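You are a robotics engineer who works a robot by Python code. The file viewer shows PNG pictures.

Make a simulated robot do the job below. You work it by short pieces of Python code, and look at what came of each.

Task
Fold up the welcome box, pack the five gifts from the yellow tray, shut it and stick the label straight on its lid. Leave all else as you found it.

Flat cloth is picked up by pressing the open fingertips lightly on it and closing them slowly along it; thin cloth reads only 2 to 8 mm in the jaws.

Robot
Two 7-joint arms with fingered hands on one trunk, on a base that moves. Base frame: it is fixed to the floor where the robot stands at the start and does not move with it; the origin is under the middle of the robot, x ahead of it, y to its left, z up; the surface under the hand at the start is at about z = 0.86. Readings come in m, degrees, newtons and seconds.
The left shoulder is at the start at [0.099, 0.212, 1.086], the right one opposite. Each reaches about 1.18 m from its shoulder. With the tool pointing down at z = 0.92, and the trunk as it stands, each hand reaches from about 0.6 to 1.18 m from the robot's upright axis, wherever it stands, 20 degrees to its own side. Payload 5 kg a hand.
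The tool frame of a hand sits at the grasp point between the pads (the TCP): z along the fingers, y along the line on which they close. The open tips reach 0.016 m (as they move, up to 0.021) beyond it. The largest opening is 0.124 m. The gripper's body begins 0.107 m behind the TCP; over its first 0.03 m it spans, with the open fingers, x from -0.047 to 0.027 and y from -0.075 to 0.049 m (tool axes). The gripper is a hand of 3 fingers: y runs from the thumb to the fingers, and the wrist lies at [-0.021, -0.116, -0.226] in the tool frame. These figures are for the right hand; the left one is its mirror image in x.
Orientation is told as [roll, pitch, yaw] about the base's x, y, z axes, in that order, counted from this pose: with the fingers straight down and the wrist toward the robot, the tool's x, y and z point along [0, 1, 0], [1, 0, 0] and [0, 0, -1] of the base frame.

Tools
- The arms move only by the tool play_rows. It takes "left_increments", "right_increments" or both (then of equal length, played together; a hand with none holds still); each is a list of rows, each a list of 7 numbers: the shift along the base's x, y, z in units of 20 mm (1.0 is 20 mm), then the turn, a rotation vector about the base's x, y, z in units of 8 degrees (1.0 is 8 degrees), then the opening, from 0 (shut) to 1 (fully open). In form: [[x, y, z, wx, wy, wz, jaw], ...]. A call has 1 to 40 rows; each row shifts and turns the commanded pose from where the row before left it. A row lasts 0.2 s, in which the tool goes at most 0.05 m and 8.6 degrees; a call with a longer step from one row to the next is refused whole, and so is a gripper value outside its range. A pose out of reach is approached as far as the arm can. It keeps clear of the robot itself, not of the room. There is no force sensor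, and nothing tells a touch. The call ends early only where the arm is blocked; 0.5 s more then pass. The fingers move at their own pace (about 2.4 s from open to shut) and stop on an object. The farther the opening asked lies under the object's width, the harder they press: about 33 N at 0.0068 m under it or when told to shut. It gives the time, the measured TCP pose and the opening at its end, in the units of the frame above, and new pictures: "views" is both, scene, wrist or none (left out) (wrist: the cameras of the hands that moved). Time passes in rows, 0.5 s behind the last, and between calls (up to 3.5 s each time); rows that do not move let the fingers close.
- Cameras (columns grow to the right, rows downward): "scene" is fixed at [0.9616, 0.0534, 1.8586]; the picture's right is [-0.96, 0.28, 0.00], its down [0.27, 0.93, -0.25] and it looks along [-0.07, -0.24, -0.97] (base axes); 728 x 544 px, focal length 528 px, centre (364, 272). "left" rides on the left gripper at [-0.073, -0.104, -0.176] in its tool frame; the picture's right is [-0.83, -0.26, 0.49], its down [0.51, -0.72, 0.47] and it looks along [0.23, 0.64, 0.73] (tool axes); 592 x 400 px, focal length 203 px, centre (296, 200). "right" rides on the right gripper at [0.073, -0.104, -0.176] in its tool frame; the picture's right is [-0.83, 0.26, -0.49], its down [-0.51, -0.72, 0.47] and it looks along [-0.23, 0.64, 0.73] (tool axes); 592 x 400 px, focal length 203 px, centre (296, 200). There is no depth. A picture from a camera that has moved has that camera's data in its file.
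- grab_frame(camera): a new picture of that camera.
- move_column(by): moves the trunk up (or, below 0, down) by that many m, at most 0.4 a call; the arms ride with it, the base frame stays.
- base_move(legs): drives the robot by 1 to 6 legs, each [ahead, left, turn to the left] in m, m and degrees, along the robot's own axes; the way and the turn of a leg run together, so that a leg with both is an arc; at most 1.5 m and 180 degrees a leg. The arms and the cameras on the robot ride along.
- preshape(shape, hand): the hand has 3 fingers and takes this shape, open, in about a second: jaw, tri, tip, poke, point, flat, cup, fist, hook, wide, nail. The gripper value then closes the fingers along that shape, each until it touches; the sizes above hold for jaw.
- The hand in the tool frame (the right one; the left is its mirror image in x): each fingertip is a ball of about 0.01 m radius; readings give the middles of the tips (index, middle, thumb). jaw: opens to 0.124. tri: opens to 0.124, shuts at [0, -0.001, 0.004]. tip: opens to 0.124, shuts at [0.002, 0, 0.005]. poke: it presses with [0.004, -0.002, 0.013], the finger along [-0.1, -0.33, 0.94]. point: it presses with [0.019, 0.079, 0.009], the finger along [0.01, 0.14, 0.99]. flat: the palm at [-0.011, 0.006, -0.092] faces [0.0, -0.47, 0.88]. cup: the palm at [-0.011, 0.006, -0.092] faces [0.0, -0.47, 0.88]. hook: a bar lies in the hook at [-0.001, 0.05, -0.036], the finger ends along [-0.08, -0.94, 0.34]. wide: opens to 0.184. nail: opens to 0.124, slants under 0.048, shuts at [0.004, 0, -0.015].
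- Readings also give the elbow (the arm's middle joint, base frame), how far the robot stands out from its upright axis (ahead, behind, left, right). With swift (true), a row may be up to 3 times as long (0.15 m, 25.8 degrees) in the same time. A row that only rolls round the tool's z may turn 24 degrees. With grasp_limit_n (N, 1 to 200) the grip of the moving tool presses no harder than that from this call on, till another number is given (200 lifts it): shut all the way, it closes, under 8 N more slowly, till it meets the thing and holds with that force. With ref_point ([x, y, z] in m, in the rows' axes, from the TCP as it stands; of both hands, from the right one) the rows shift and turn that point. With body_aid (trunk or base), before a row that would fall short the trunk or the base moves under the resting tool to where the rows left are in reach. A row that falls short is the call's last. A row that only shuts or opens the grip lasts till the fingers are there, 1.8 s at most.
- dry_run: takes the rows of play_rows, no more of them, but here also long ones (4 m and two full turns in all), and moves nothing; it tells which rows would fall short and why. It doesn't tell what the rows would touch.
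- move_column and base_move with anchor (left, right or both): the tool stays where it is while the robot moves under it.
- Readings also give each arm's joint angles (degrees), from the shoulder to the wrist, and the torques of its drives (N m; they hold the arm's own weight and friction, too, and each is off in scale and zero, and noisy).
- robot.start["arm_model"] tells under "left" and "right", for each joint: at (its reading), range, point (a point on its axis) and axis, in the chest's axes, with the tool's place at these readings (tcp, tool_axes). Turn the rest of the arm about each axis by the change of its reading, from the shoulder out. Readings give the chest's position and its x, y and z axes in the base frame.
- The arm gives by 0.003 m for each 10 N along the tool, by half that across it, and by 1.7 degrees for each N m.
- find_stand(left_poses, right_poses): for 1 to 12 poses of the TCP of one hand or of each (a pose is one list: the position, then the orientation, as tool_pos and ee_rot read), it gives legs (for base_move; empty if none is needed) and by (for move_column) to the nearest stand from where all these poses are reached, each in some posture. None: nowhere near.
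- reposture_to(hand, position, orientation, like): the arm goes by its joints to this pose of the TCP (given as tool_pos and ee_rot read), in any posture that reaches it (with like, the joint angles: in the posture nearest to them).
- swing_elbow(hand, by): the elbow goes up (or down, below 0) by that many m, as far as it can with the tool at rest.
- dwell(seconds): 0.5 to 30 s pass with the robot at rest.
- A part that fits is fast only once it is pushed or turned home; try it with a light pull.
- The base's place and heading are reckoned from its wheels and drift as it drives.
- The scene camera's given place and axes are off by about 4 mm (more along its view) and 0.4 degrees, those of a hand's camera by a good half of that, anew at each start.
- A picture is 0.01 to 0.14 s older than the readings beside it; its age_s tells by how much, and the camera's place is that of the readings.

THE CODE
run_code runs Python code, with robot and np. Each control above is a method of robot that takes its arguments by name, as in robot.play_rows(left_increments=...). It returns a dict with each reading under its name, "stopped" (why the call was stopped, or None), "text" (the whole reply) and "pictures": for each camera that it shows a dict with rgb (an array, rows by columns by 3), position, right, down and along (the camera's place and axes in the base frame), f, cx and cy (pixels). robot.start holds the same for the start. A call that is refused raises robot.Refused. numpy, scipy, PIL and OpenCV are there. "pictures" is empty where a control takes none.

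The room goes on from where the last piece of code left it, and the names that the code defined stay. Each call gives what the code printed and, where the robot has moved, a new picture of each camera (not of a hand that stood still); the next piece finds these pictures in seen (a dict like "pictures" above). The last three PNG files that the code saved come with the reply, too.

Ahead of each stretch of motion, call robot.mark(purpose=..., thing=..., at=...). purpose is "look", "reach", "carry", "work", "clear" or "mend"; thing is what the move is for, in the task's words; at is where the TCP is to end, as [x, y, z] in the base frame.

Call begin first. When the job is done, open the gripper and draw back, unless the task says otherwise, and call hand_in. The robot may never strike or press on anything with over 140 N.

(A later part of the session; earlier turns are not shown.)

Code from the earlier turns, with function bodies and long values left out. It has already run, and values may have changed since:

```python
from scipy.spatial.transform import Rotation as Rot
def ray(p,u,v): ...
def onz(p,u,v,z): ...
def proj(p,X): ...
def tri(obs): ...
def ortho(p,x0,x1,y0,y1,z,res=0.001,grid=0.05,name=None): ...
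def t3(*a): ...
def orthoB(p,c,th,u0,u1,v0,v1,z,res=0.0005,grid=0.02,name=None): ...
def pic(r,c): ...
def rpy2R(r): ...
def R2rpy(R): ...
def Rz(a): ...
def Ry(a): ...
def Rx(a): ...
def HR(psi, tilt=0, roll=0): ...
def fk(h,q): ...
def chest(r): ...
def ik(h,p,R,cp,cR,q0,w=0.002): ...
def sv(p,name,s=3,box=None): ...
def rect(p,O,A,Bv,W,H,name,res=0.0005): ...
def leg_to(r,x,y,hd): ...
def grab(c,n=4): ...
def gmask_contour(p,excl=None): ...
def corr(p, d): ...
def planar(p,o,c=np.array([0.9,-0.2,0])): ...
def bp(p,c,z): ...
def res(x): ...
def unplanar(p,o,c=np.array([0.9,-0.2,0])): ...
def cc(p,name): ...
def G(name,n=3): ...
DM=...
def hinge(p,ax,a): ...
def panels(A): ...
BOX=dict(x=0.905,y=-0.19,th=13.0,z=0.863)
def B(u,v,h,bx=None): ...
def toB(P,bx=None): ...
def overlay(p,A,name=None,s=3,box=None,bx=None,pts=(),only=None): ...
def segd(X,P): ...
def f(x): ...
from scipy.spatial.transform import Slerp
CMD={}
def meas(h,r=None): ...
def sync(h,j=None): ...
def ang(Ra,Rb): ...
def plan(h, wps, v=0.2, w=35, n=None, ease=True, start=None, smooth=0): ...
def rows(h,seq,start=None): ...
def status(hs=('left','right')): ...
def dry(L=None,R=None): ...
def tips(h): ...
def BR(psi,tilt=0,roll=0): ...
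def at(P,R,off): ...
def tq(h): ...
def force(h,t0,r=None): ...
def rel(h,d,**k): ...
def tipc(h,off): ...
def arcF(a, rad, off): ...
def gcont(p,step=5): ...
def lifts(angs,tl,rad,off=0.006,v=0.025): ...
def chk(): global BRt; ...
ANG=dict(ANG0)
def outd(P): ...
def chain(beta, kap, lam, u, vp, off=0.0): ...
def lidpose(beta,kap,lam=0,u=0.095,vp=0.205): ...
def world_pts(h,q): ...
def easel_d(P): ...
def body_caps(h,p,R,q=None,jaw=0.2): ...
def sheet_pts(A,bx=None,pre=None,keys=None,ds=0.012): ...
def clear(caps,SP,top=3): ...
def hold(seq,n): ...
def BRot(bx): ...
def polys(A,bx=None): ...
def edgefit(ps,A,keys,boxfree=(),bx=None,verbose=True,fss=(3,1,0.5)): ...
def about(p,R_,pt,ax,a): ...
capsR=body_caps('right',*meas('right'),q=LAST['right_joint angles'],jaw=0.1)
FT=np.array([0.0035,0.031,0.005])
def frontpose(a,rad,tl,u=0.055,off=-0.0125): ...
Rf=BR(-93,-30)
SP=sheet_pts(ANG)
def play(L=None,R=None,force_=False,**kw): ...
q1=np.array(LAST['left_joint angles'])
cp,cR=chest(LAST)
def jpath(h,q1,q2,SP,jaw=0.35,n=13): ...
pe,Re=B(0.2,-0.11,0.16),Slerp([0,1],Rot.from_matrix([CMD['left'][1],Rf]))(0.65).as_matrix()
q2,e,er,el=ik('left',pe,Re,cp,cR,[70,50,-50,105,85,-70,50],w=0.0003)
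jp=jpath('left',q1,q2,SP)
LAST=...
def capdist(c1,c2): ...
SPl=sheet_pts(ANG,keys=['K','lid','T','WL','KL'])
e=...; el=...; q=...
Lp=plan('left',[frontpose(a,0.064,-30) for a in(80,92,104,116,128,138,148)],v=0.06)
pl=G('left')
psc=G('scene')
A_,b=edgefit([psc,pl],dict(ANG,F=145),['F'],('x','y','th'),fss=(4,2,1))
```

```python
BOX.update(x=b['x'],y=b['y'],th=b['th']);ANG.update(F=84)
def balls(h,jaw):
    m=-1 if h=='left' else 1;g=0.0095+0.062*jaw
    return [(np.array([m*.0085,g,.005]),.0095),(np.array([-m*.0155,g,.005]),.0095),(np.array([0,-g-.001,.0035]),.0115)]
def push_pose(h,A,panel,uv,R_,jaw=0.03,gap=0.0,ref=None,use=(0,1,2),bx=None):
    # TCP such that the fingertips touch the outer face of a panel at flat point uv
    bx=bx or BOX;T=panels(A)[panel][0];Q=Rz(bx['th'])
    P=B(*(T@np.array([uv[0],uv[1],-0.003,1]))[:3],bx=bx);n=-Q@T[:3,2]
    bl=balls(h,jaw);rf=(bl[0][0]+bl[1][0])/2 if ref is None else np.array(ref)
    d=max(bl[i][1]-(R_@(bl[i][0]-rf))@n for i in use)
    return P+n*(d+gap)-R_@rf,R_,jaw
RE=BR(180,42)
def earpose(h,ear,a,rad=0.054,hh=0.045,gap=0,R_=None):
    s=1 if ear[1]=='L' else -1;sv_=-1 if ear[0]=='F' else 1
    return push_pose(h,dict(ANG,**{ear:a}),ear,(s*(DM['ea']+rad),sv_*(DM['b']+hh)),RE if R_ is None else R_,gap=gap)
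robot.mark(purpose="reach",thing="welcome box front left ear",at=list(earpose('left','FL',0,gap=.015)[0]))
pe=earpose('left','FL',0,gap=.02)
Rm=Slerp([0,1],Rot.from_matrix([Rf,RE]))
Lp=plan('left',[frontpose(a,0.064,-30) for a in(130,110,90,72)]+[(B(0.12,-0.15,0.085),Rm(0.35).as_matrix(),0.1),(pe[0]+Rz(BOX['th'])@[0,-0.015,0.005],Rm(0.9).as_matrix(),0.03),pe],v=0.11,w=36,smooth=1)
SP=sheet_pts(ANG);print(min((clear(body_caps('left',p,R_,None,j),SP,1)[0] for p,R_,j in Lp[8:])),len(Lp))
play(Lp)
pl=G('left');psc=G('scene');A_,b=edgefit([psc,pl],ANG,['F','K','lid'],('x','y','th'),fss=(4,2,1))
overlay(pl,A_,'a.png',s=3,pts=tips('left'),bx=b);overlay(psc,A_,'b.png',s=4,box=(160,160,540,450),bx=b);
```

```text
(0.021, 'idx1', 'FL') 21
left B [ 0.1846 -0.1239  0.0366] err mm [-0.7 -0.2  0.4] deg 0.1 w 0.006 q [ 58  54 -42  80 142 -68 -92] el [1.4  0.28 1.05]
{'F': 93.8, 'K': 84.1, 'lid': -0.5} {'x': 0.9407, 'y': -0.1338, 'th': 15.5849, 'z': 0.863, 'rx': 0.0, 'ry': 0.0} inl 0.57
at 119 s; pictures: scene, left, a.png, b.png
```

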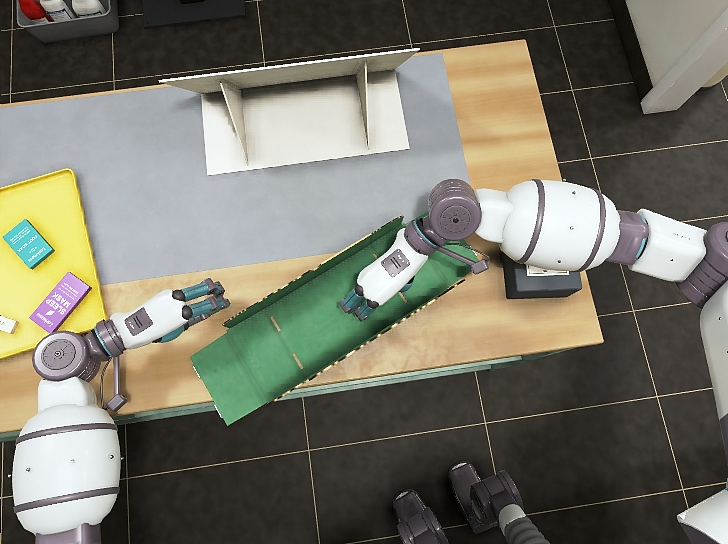

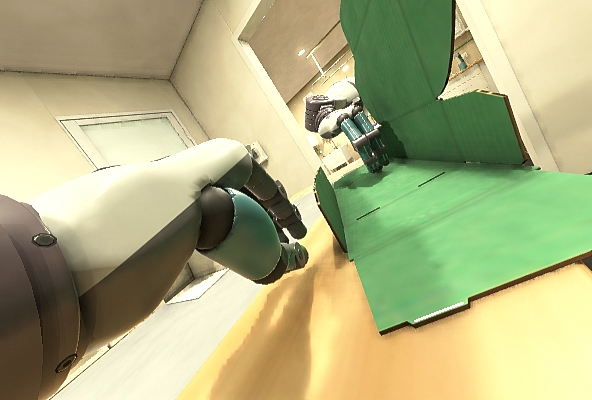

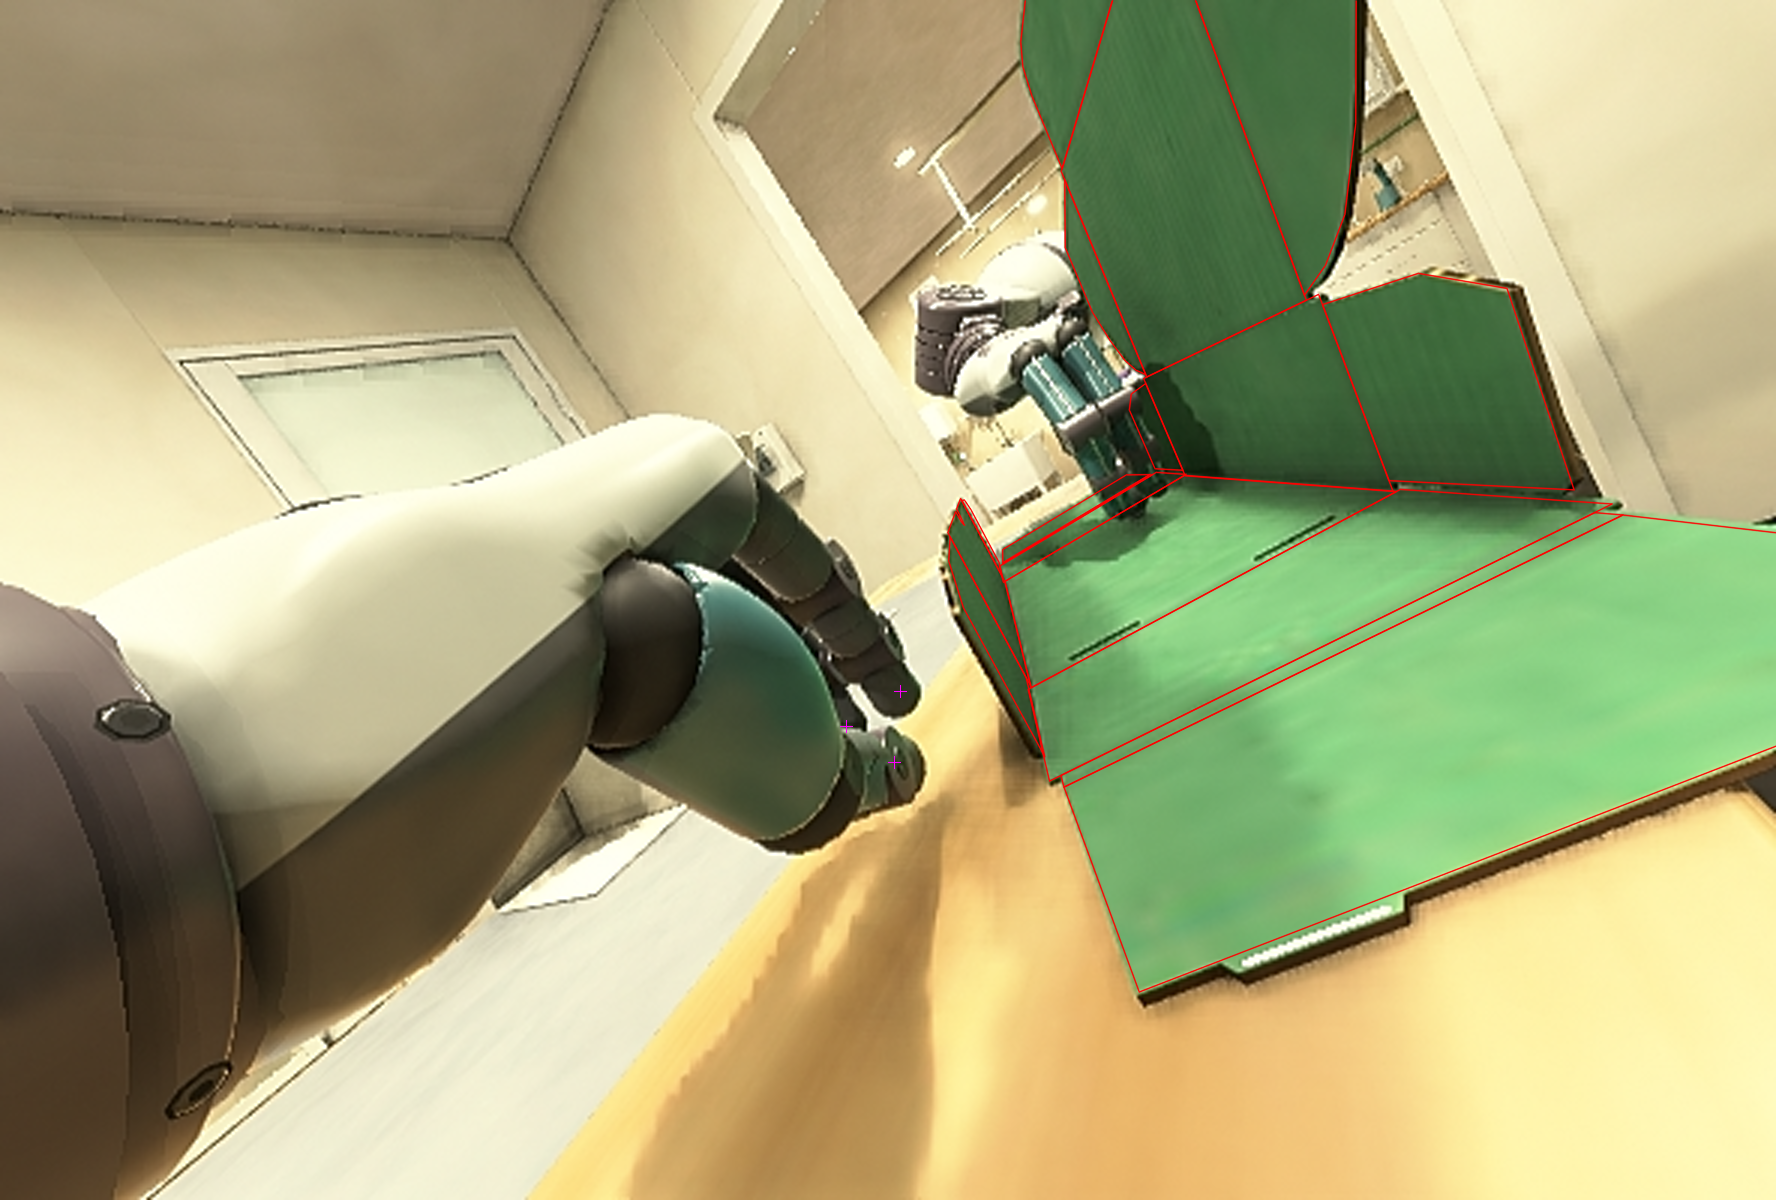

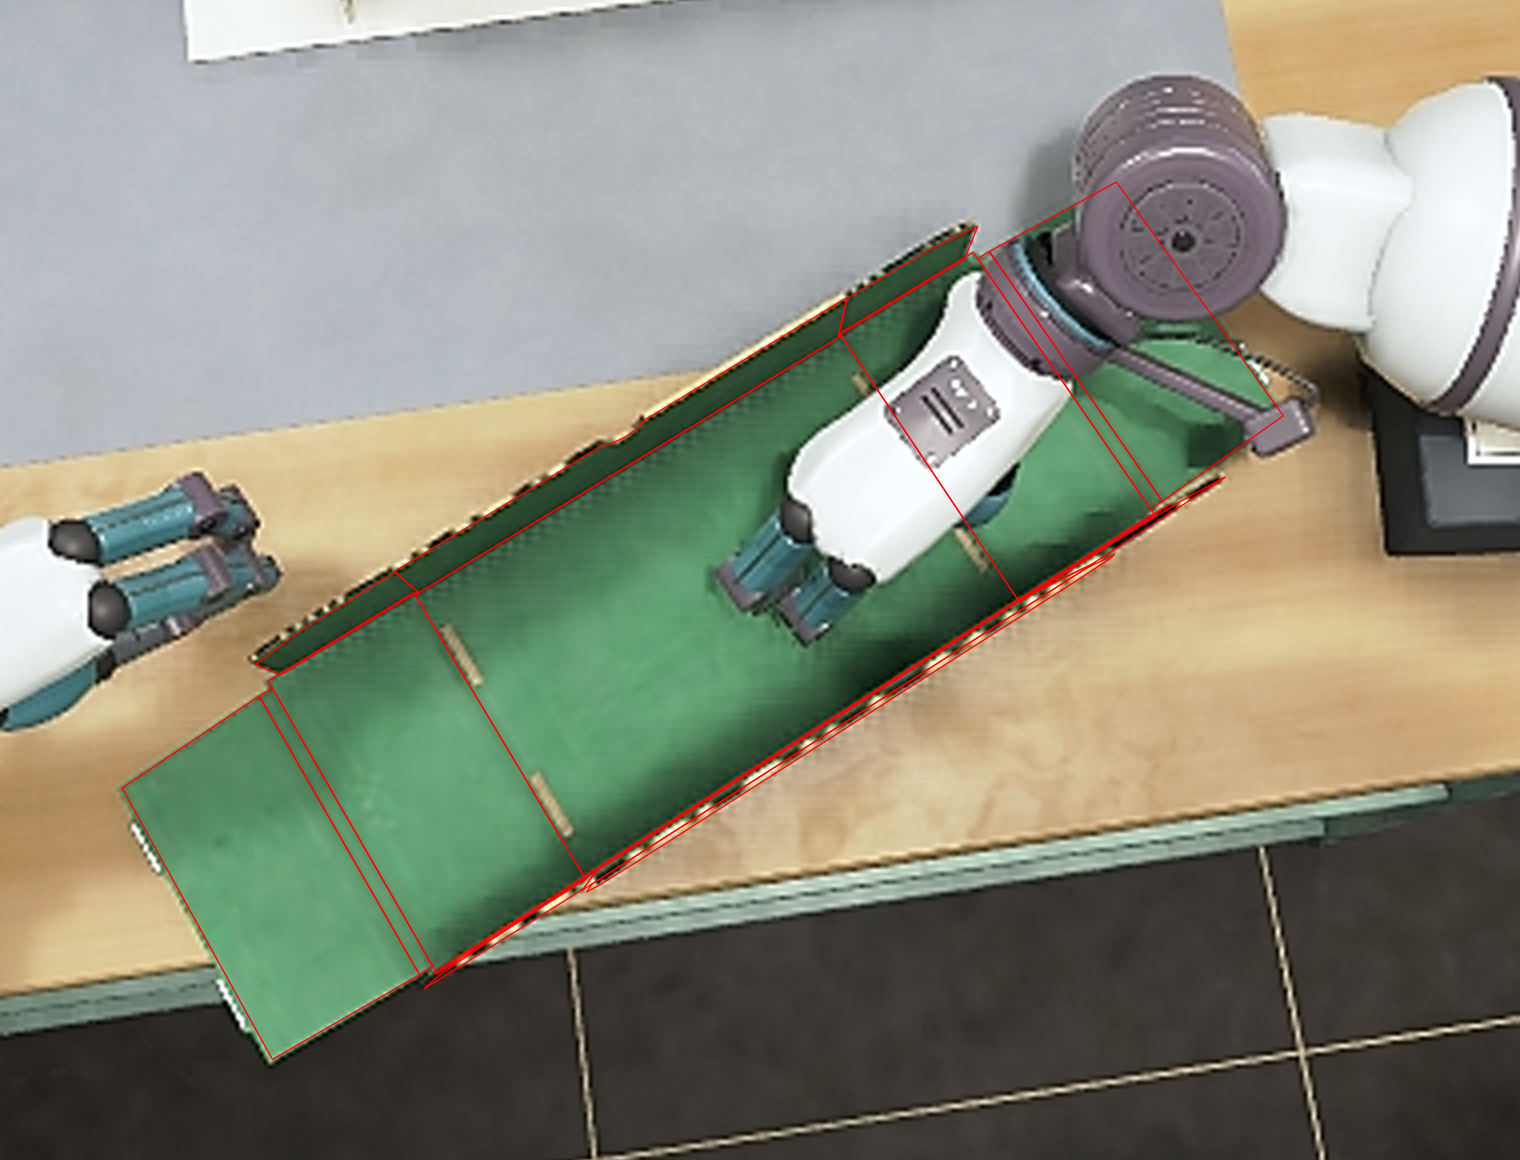

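```python
BOX.update(x=b['x'],y=b['y'],th=b['th']);ANG.update(F=92,K=84,lid=0)
capsR=body_caps('right',*meas('right'),q=LAST['right_joint angles'],jaw=0.1)
robot.mark(purpose="work",thing="welcome box front left ear",at=list(earpose('left','FL',140)[0]))
seq=[earpose('left','FL',a) for a in(0,15,30,45,60,75,90,105,118,130,140)]
Lp=plan('left',seq,v=0.065)
SPo=sheet_pts(ANG,keys=['K','KL','lid','WL','T','F','L1','L3','base']);print(min((clear(body_caps('left',p,R_,None,j),SPo,1)[0] for p,R_,j in Lp)),capdist(body_caps('left',*Lp[-1][:2],None,0.03),capsR))
play(Lp)
pl=G('left');psc=G('scene');A_,b=edgefit([psc,pl],dict(ANG,FL=132),['F','FL'],('x','y','th'),fss=(4,2,1))
overlay(pl,A_,'a.png',s=3,pts=tips('left'),bx=b)
play(plan('left',[earpose('left','FL',a) for a in(120,100,85)]+[(earpose('left','FL',85)[0]+Rz(BOX['th'])@[0.05,0.02,0.005],None)],v=0.09,smooth=1))
pl=G('left');psc=G('scene');A_,b=edgefit([psc,pl],dict(ANG,FL=90),['F','FL','K'],('x','y','th'),fss=(4,2,1))
overlay(pl,A_,'b.png',s=3,pts=tips('left'),bx=b);overlay(psc,A_,'c.png',s=4,box=(160,160,540,450),bx=b);
```

```text
(0.026, 'mid1', 'F') (0.108, 'idx1', 'mid1')
left B [ 0.1124 -0.0227  0.0438] err mm [8.4 1.7 4.5] deg 1.0 w 0.0047 q [ 50  60 -43 101 141 -52 -88] el [1.42 0.33 1.06]
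{'F': 81.7, 'FL': 118.1} {'x': 0.9349, 'y': -0.1329, 'th': 21.7466, 'z': 0.863, 'rx': 0.0, 'ry': 0.0} inl 0.13
left B [ 0.1998 -0.0018  0.044 ] err mm [ 0.5 -0.9 -0.3] deg 0.1 w 0.0033 q [ 40  66 -34 100 148 -59 -95] el [1.44 0.39 1.09]
{'F': 94.9, 'FL': 111.3, 'K': 84.5} {'x': 0.9453, 'y': -0.135, 'th': 16.2569, 'z': 0.863, 'rx': 0.0, 'ry': 0.0} inl 0.13
at 125 s; pictures: scene, left, a.png, b.png, c.png
```

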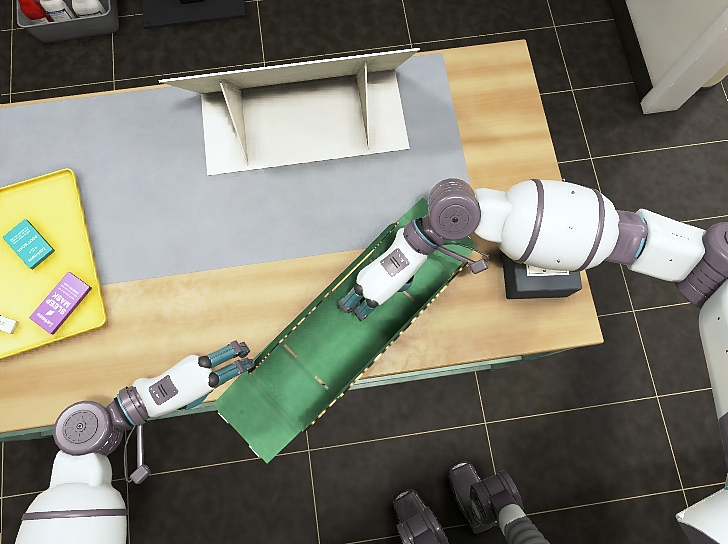

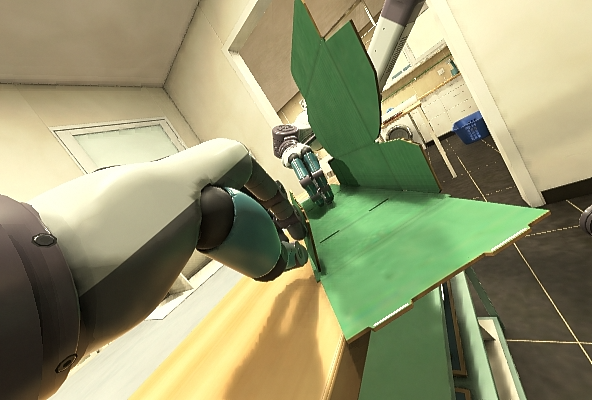

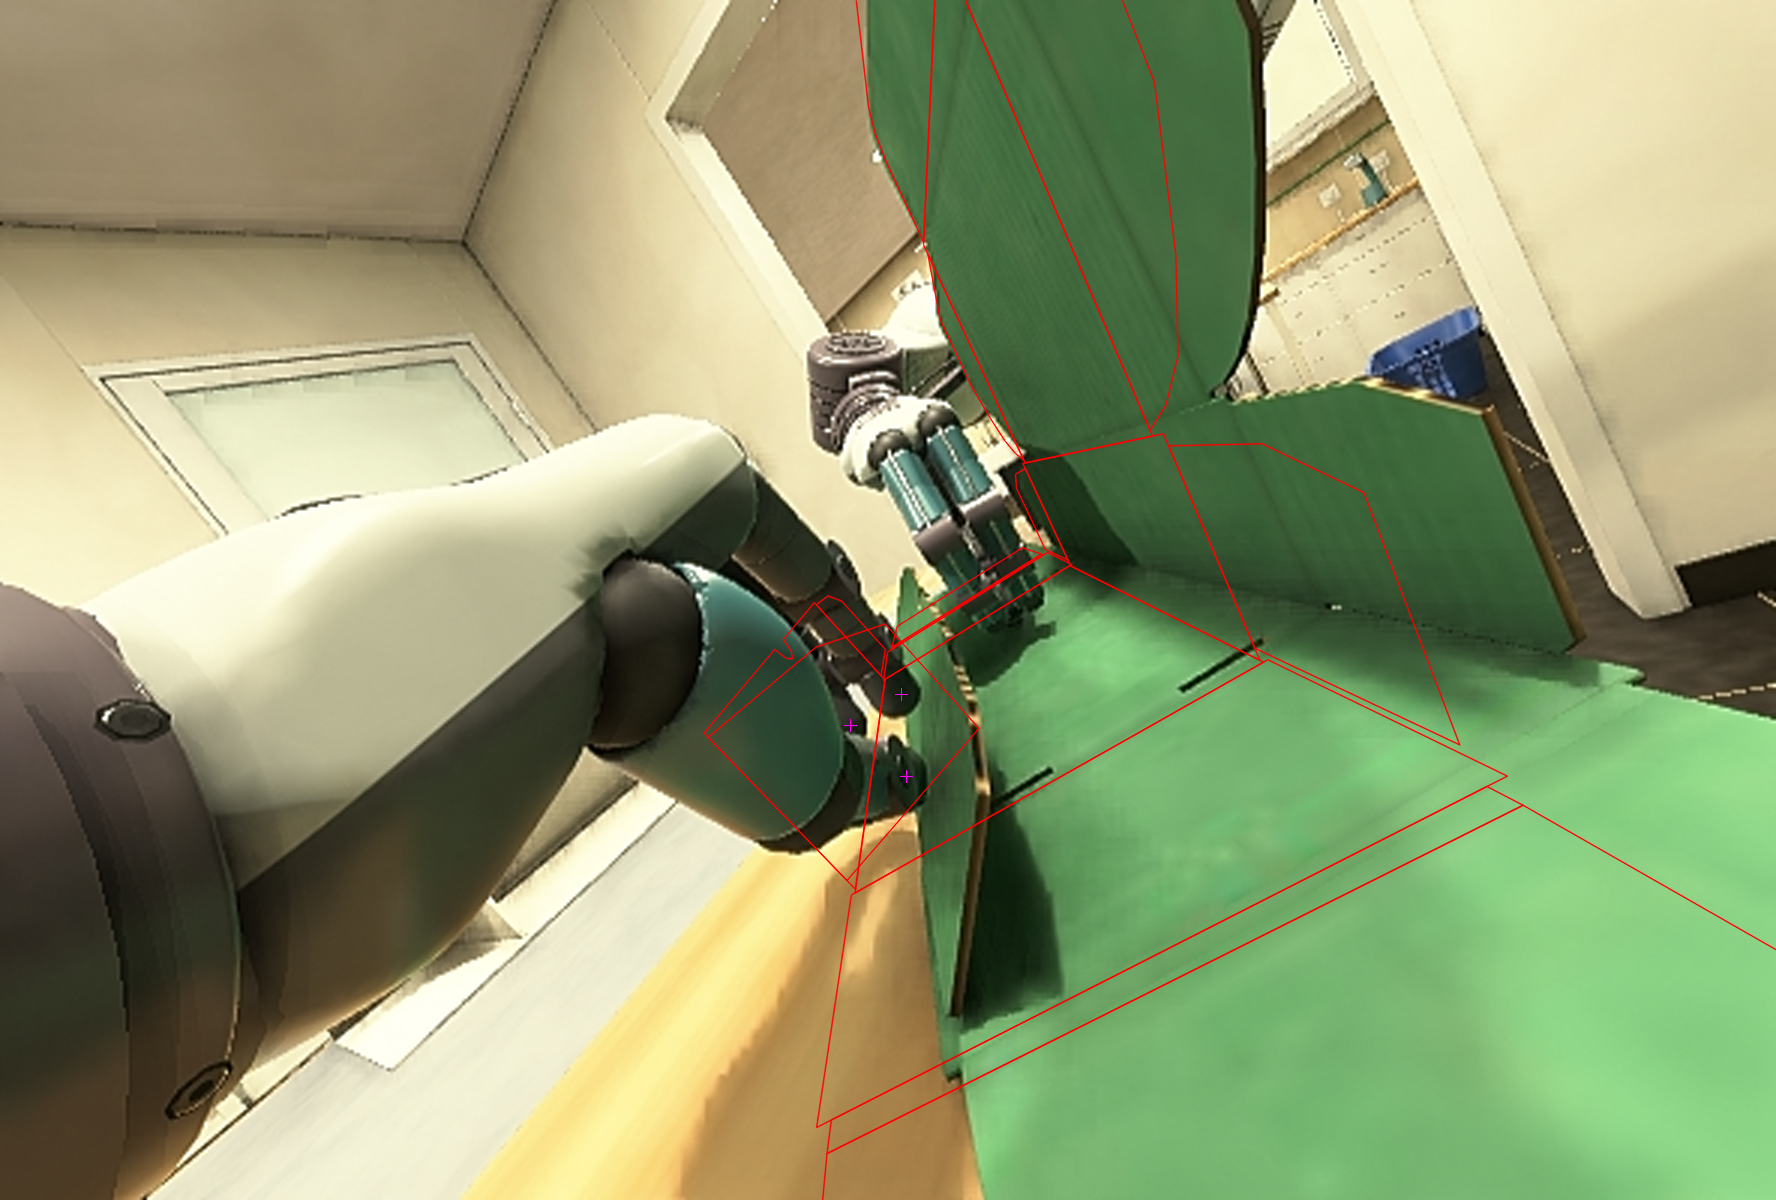

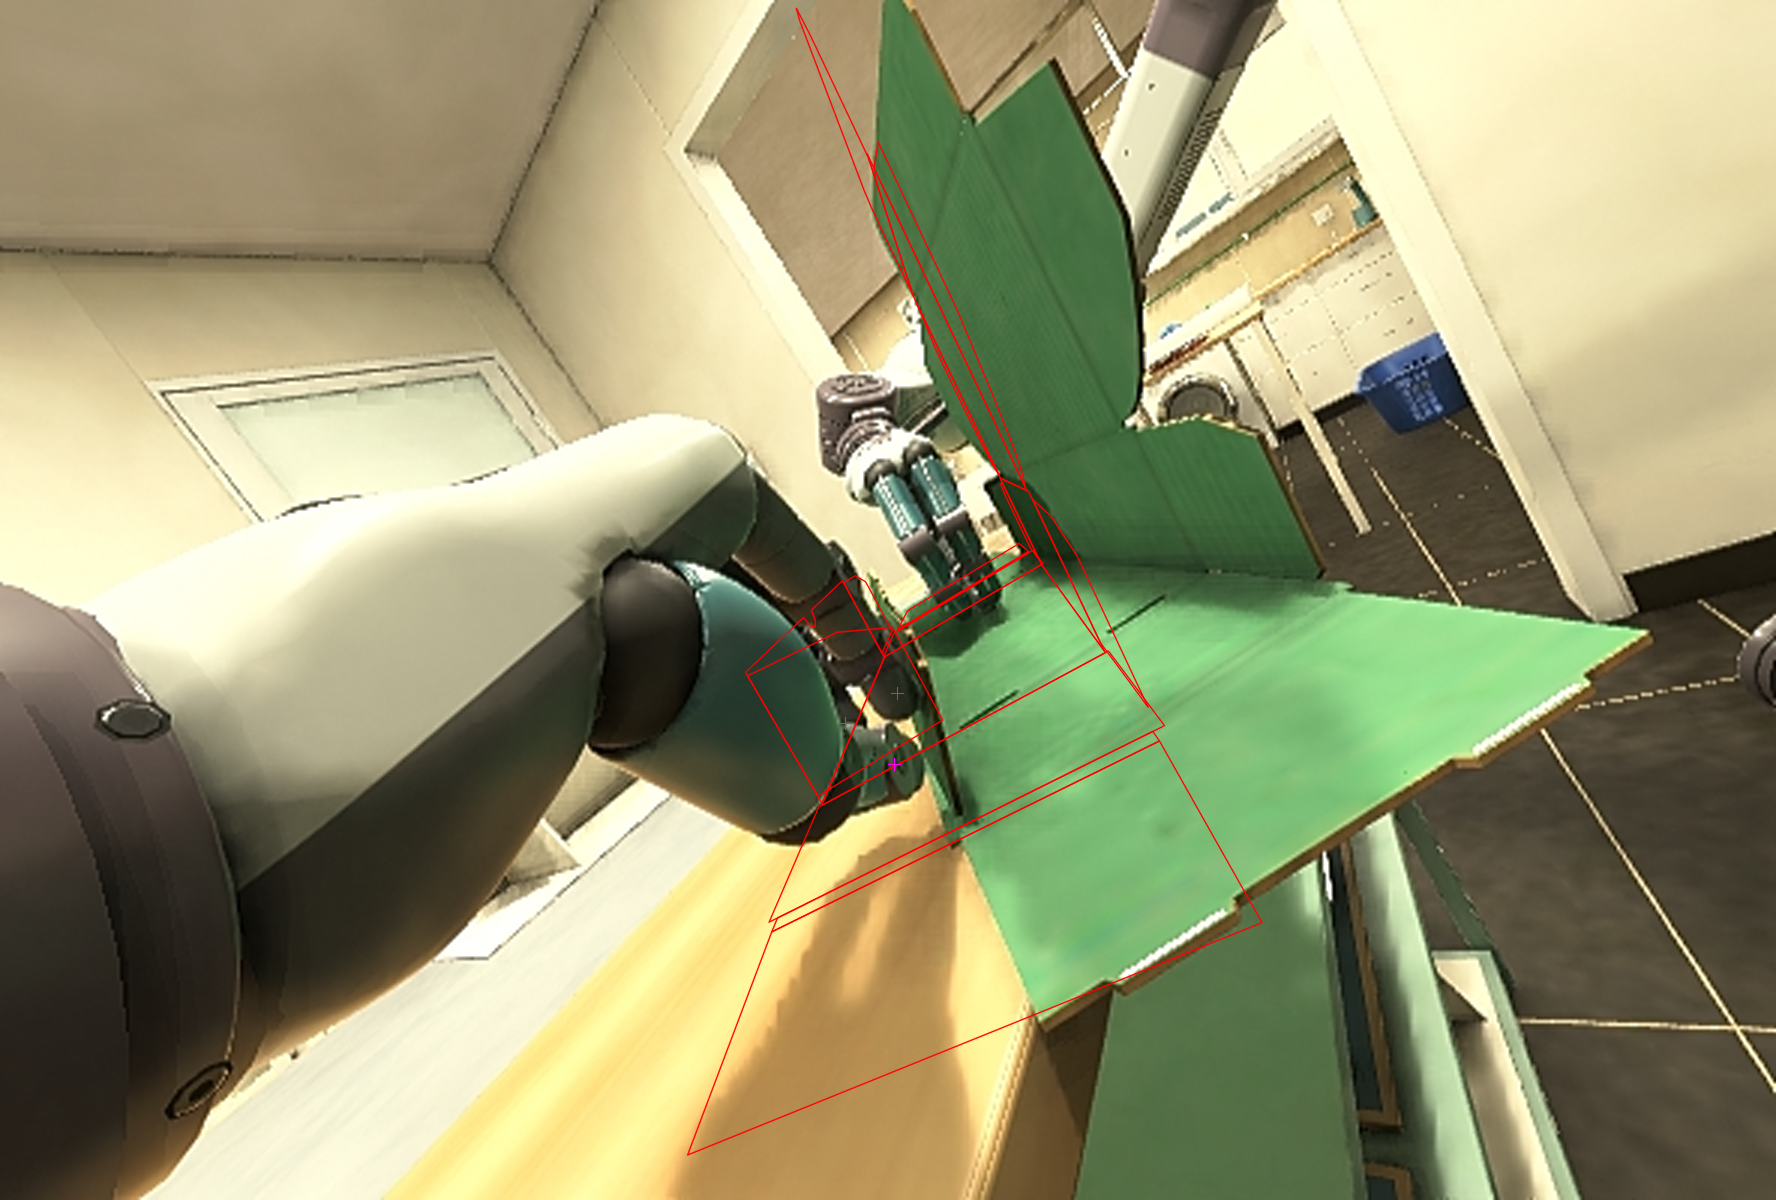

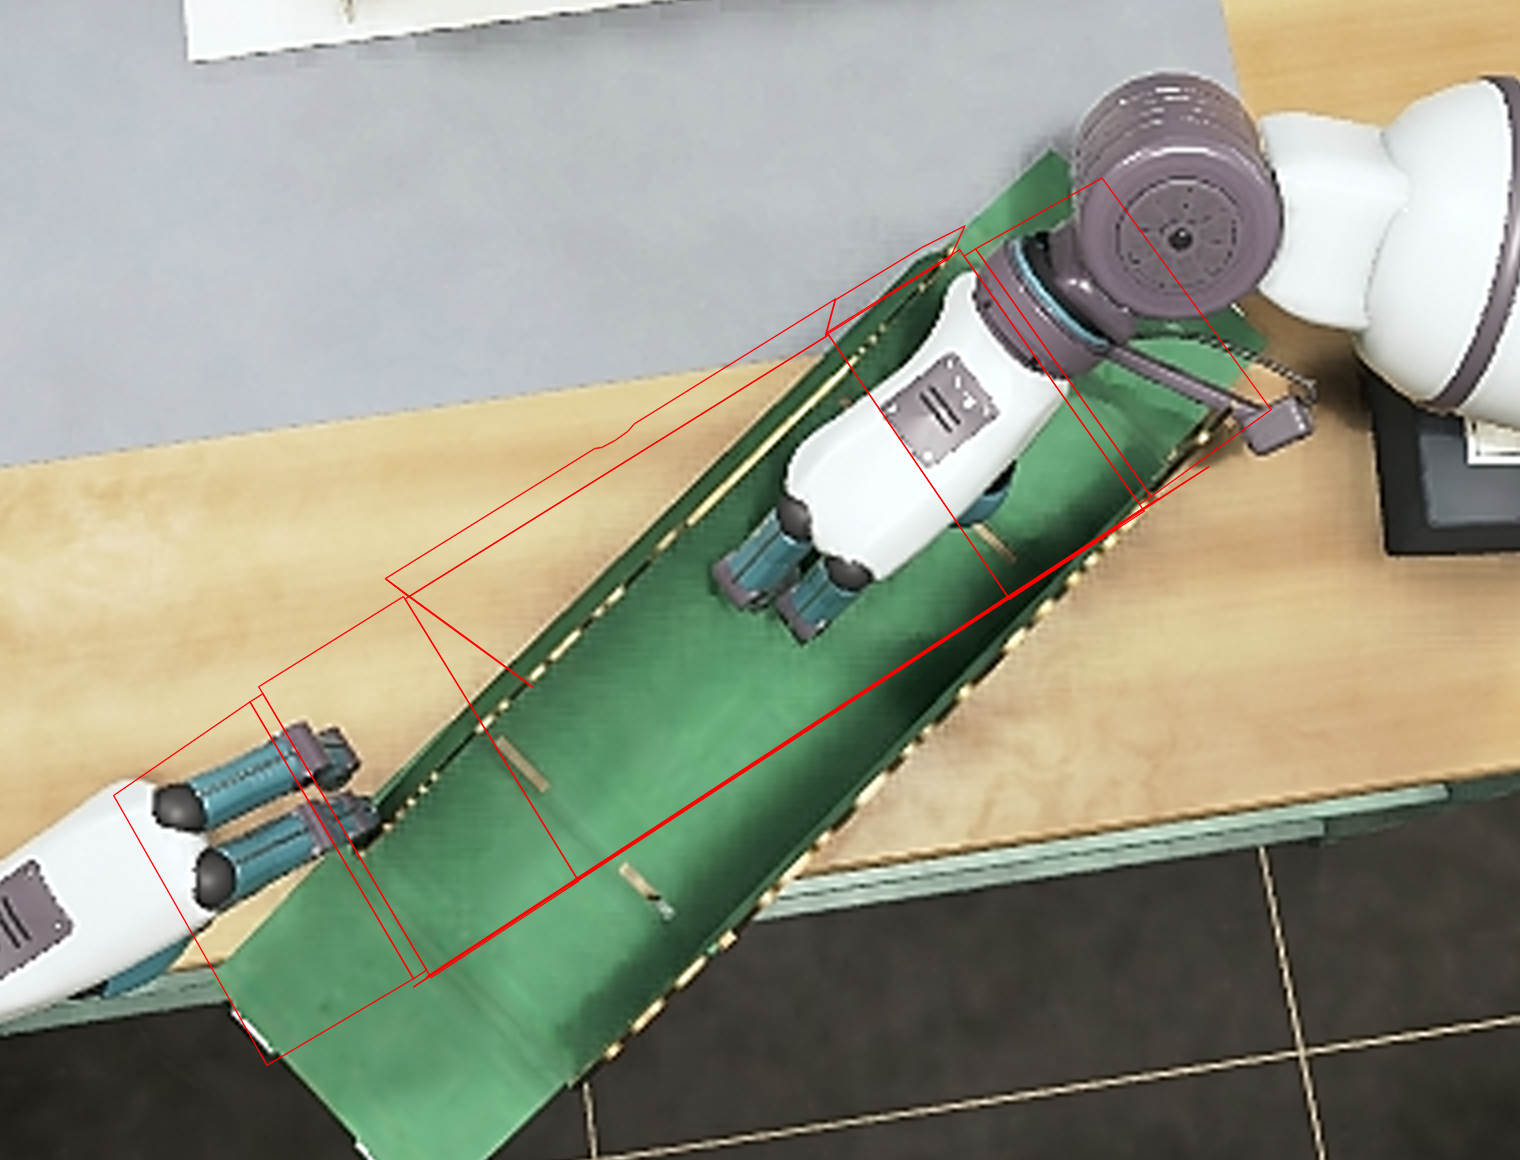

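```python
pr=G('right')
bb=dict(BOX,x=0.938,y=-0.113,th=29)
A_,b=edgefit([psc,pl],dict(ANG,F=105,FL=0),['F','FL','K','lid'],('x','y','th'),bx=bb,fss=(10,5,2,1))
overlay(pl,A_,'b.png',s=3,pts=tips('left'),bx=b);overlay(psc,A_,'c.png',s=4,box=(160,160,540,480),bx=b);overlay(pr,A_,'a.png',s=2,bx=b)
print(toB(tips('right'),b),toB(tips('left'),b),LAST['right_joint torques']);status()
```

```text
{'F': 120.3, 'FL': -28.9, 'K': 88.9, 'lid': -3.1} {'x': 0.9285, 'y': -0.1031, 'th': 28.9246, 'z': 0.863, 'rx': 0.0, 'ry': 0.0} inl 0.43
[[-0.0281  0.009   0.0224]
 [-0.0318 -0.0144  0.0221]
 [-0.0584  0.0066  0.013 ]] [[ 0.1812 -0.0699  0.0482]
 [ 0.174  -0.0926  0.0472]
 [ 0.1965 -0.0827  0.0316]] [21.79, 12.81, 9.37, 2.61, -1.43, -1.38, 0.15]
left B [ 0.1998 -0.0018  0.044 ] err mm [ 0.5 -0.9 -0.3] deg 0.1 w 0.0033 q [ 40  66 -34 100 148 -59 -95] el [1.44 0.39 1.09]
right B [-0.0489  0.0255  0.0209] err mm [ 1.  -1.3  8.4] deg 0.3 w 0.0127 q [ 73  42 -66 105 107 -56 -59] el [0.33 0.02 1.05]
at 125 s; pictures: b.png, c.png, a.png
```

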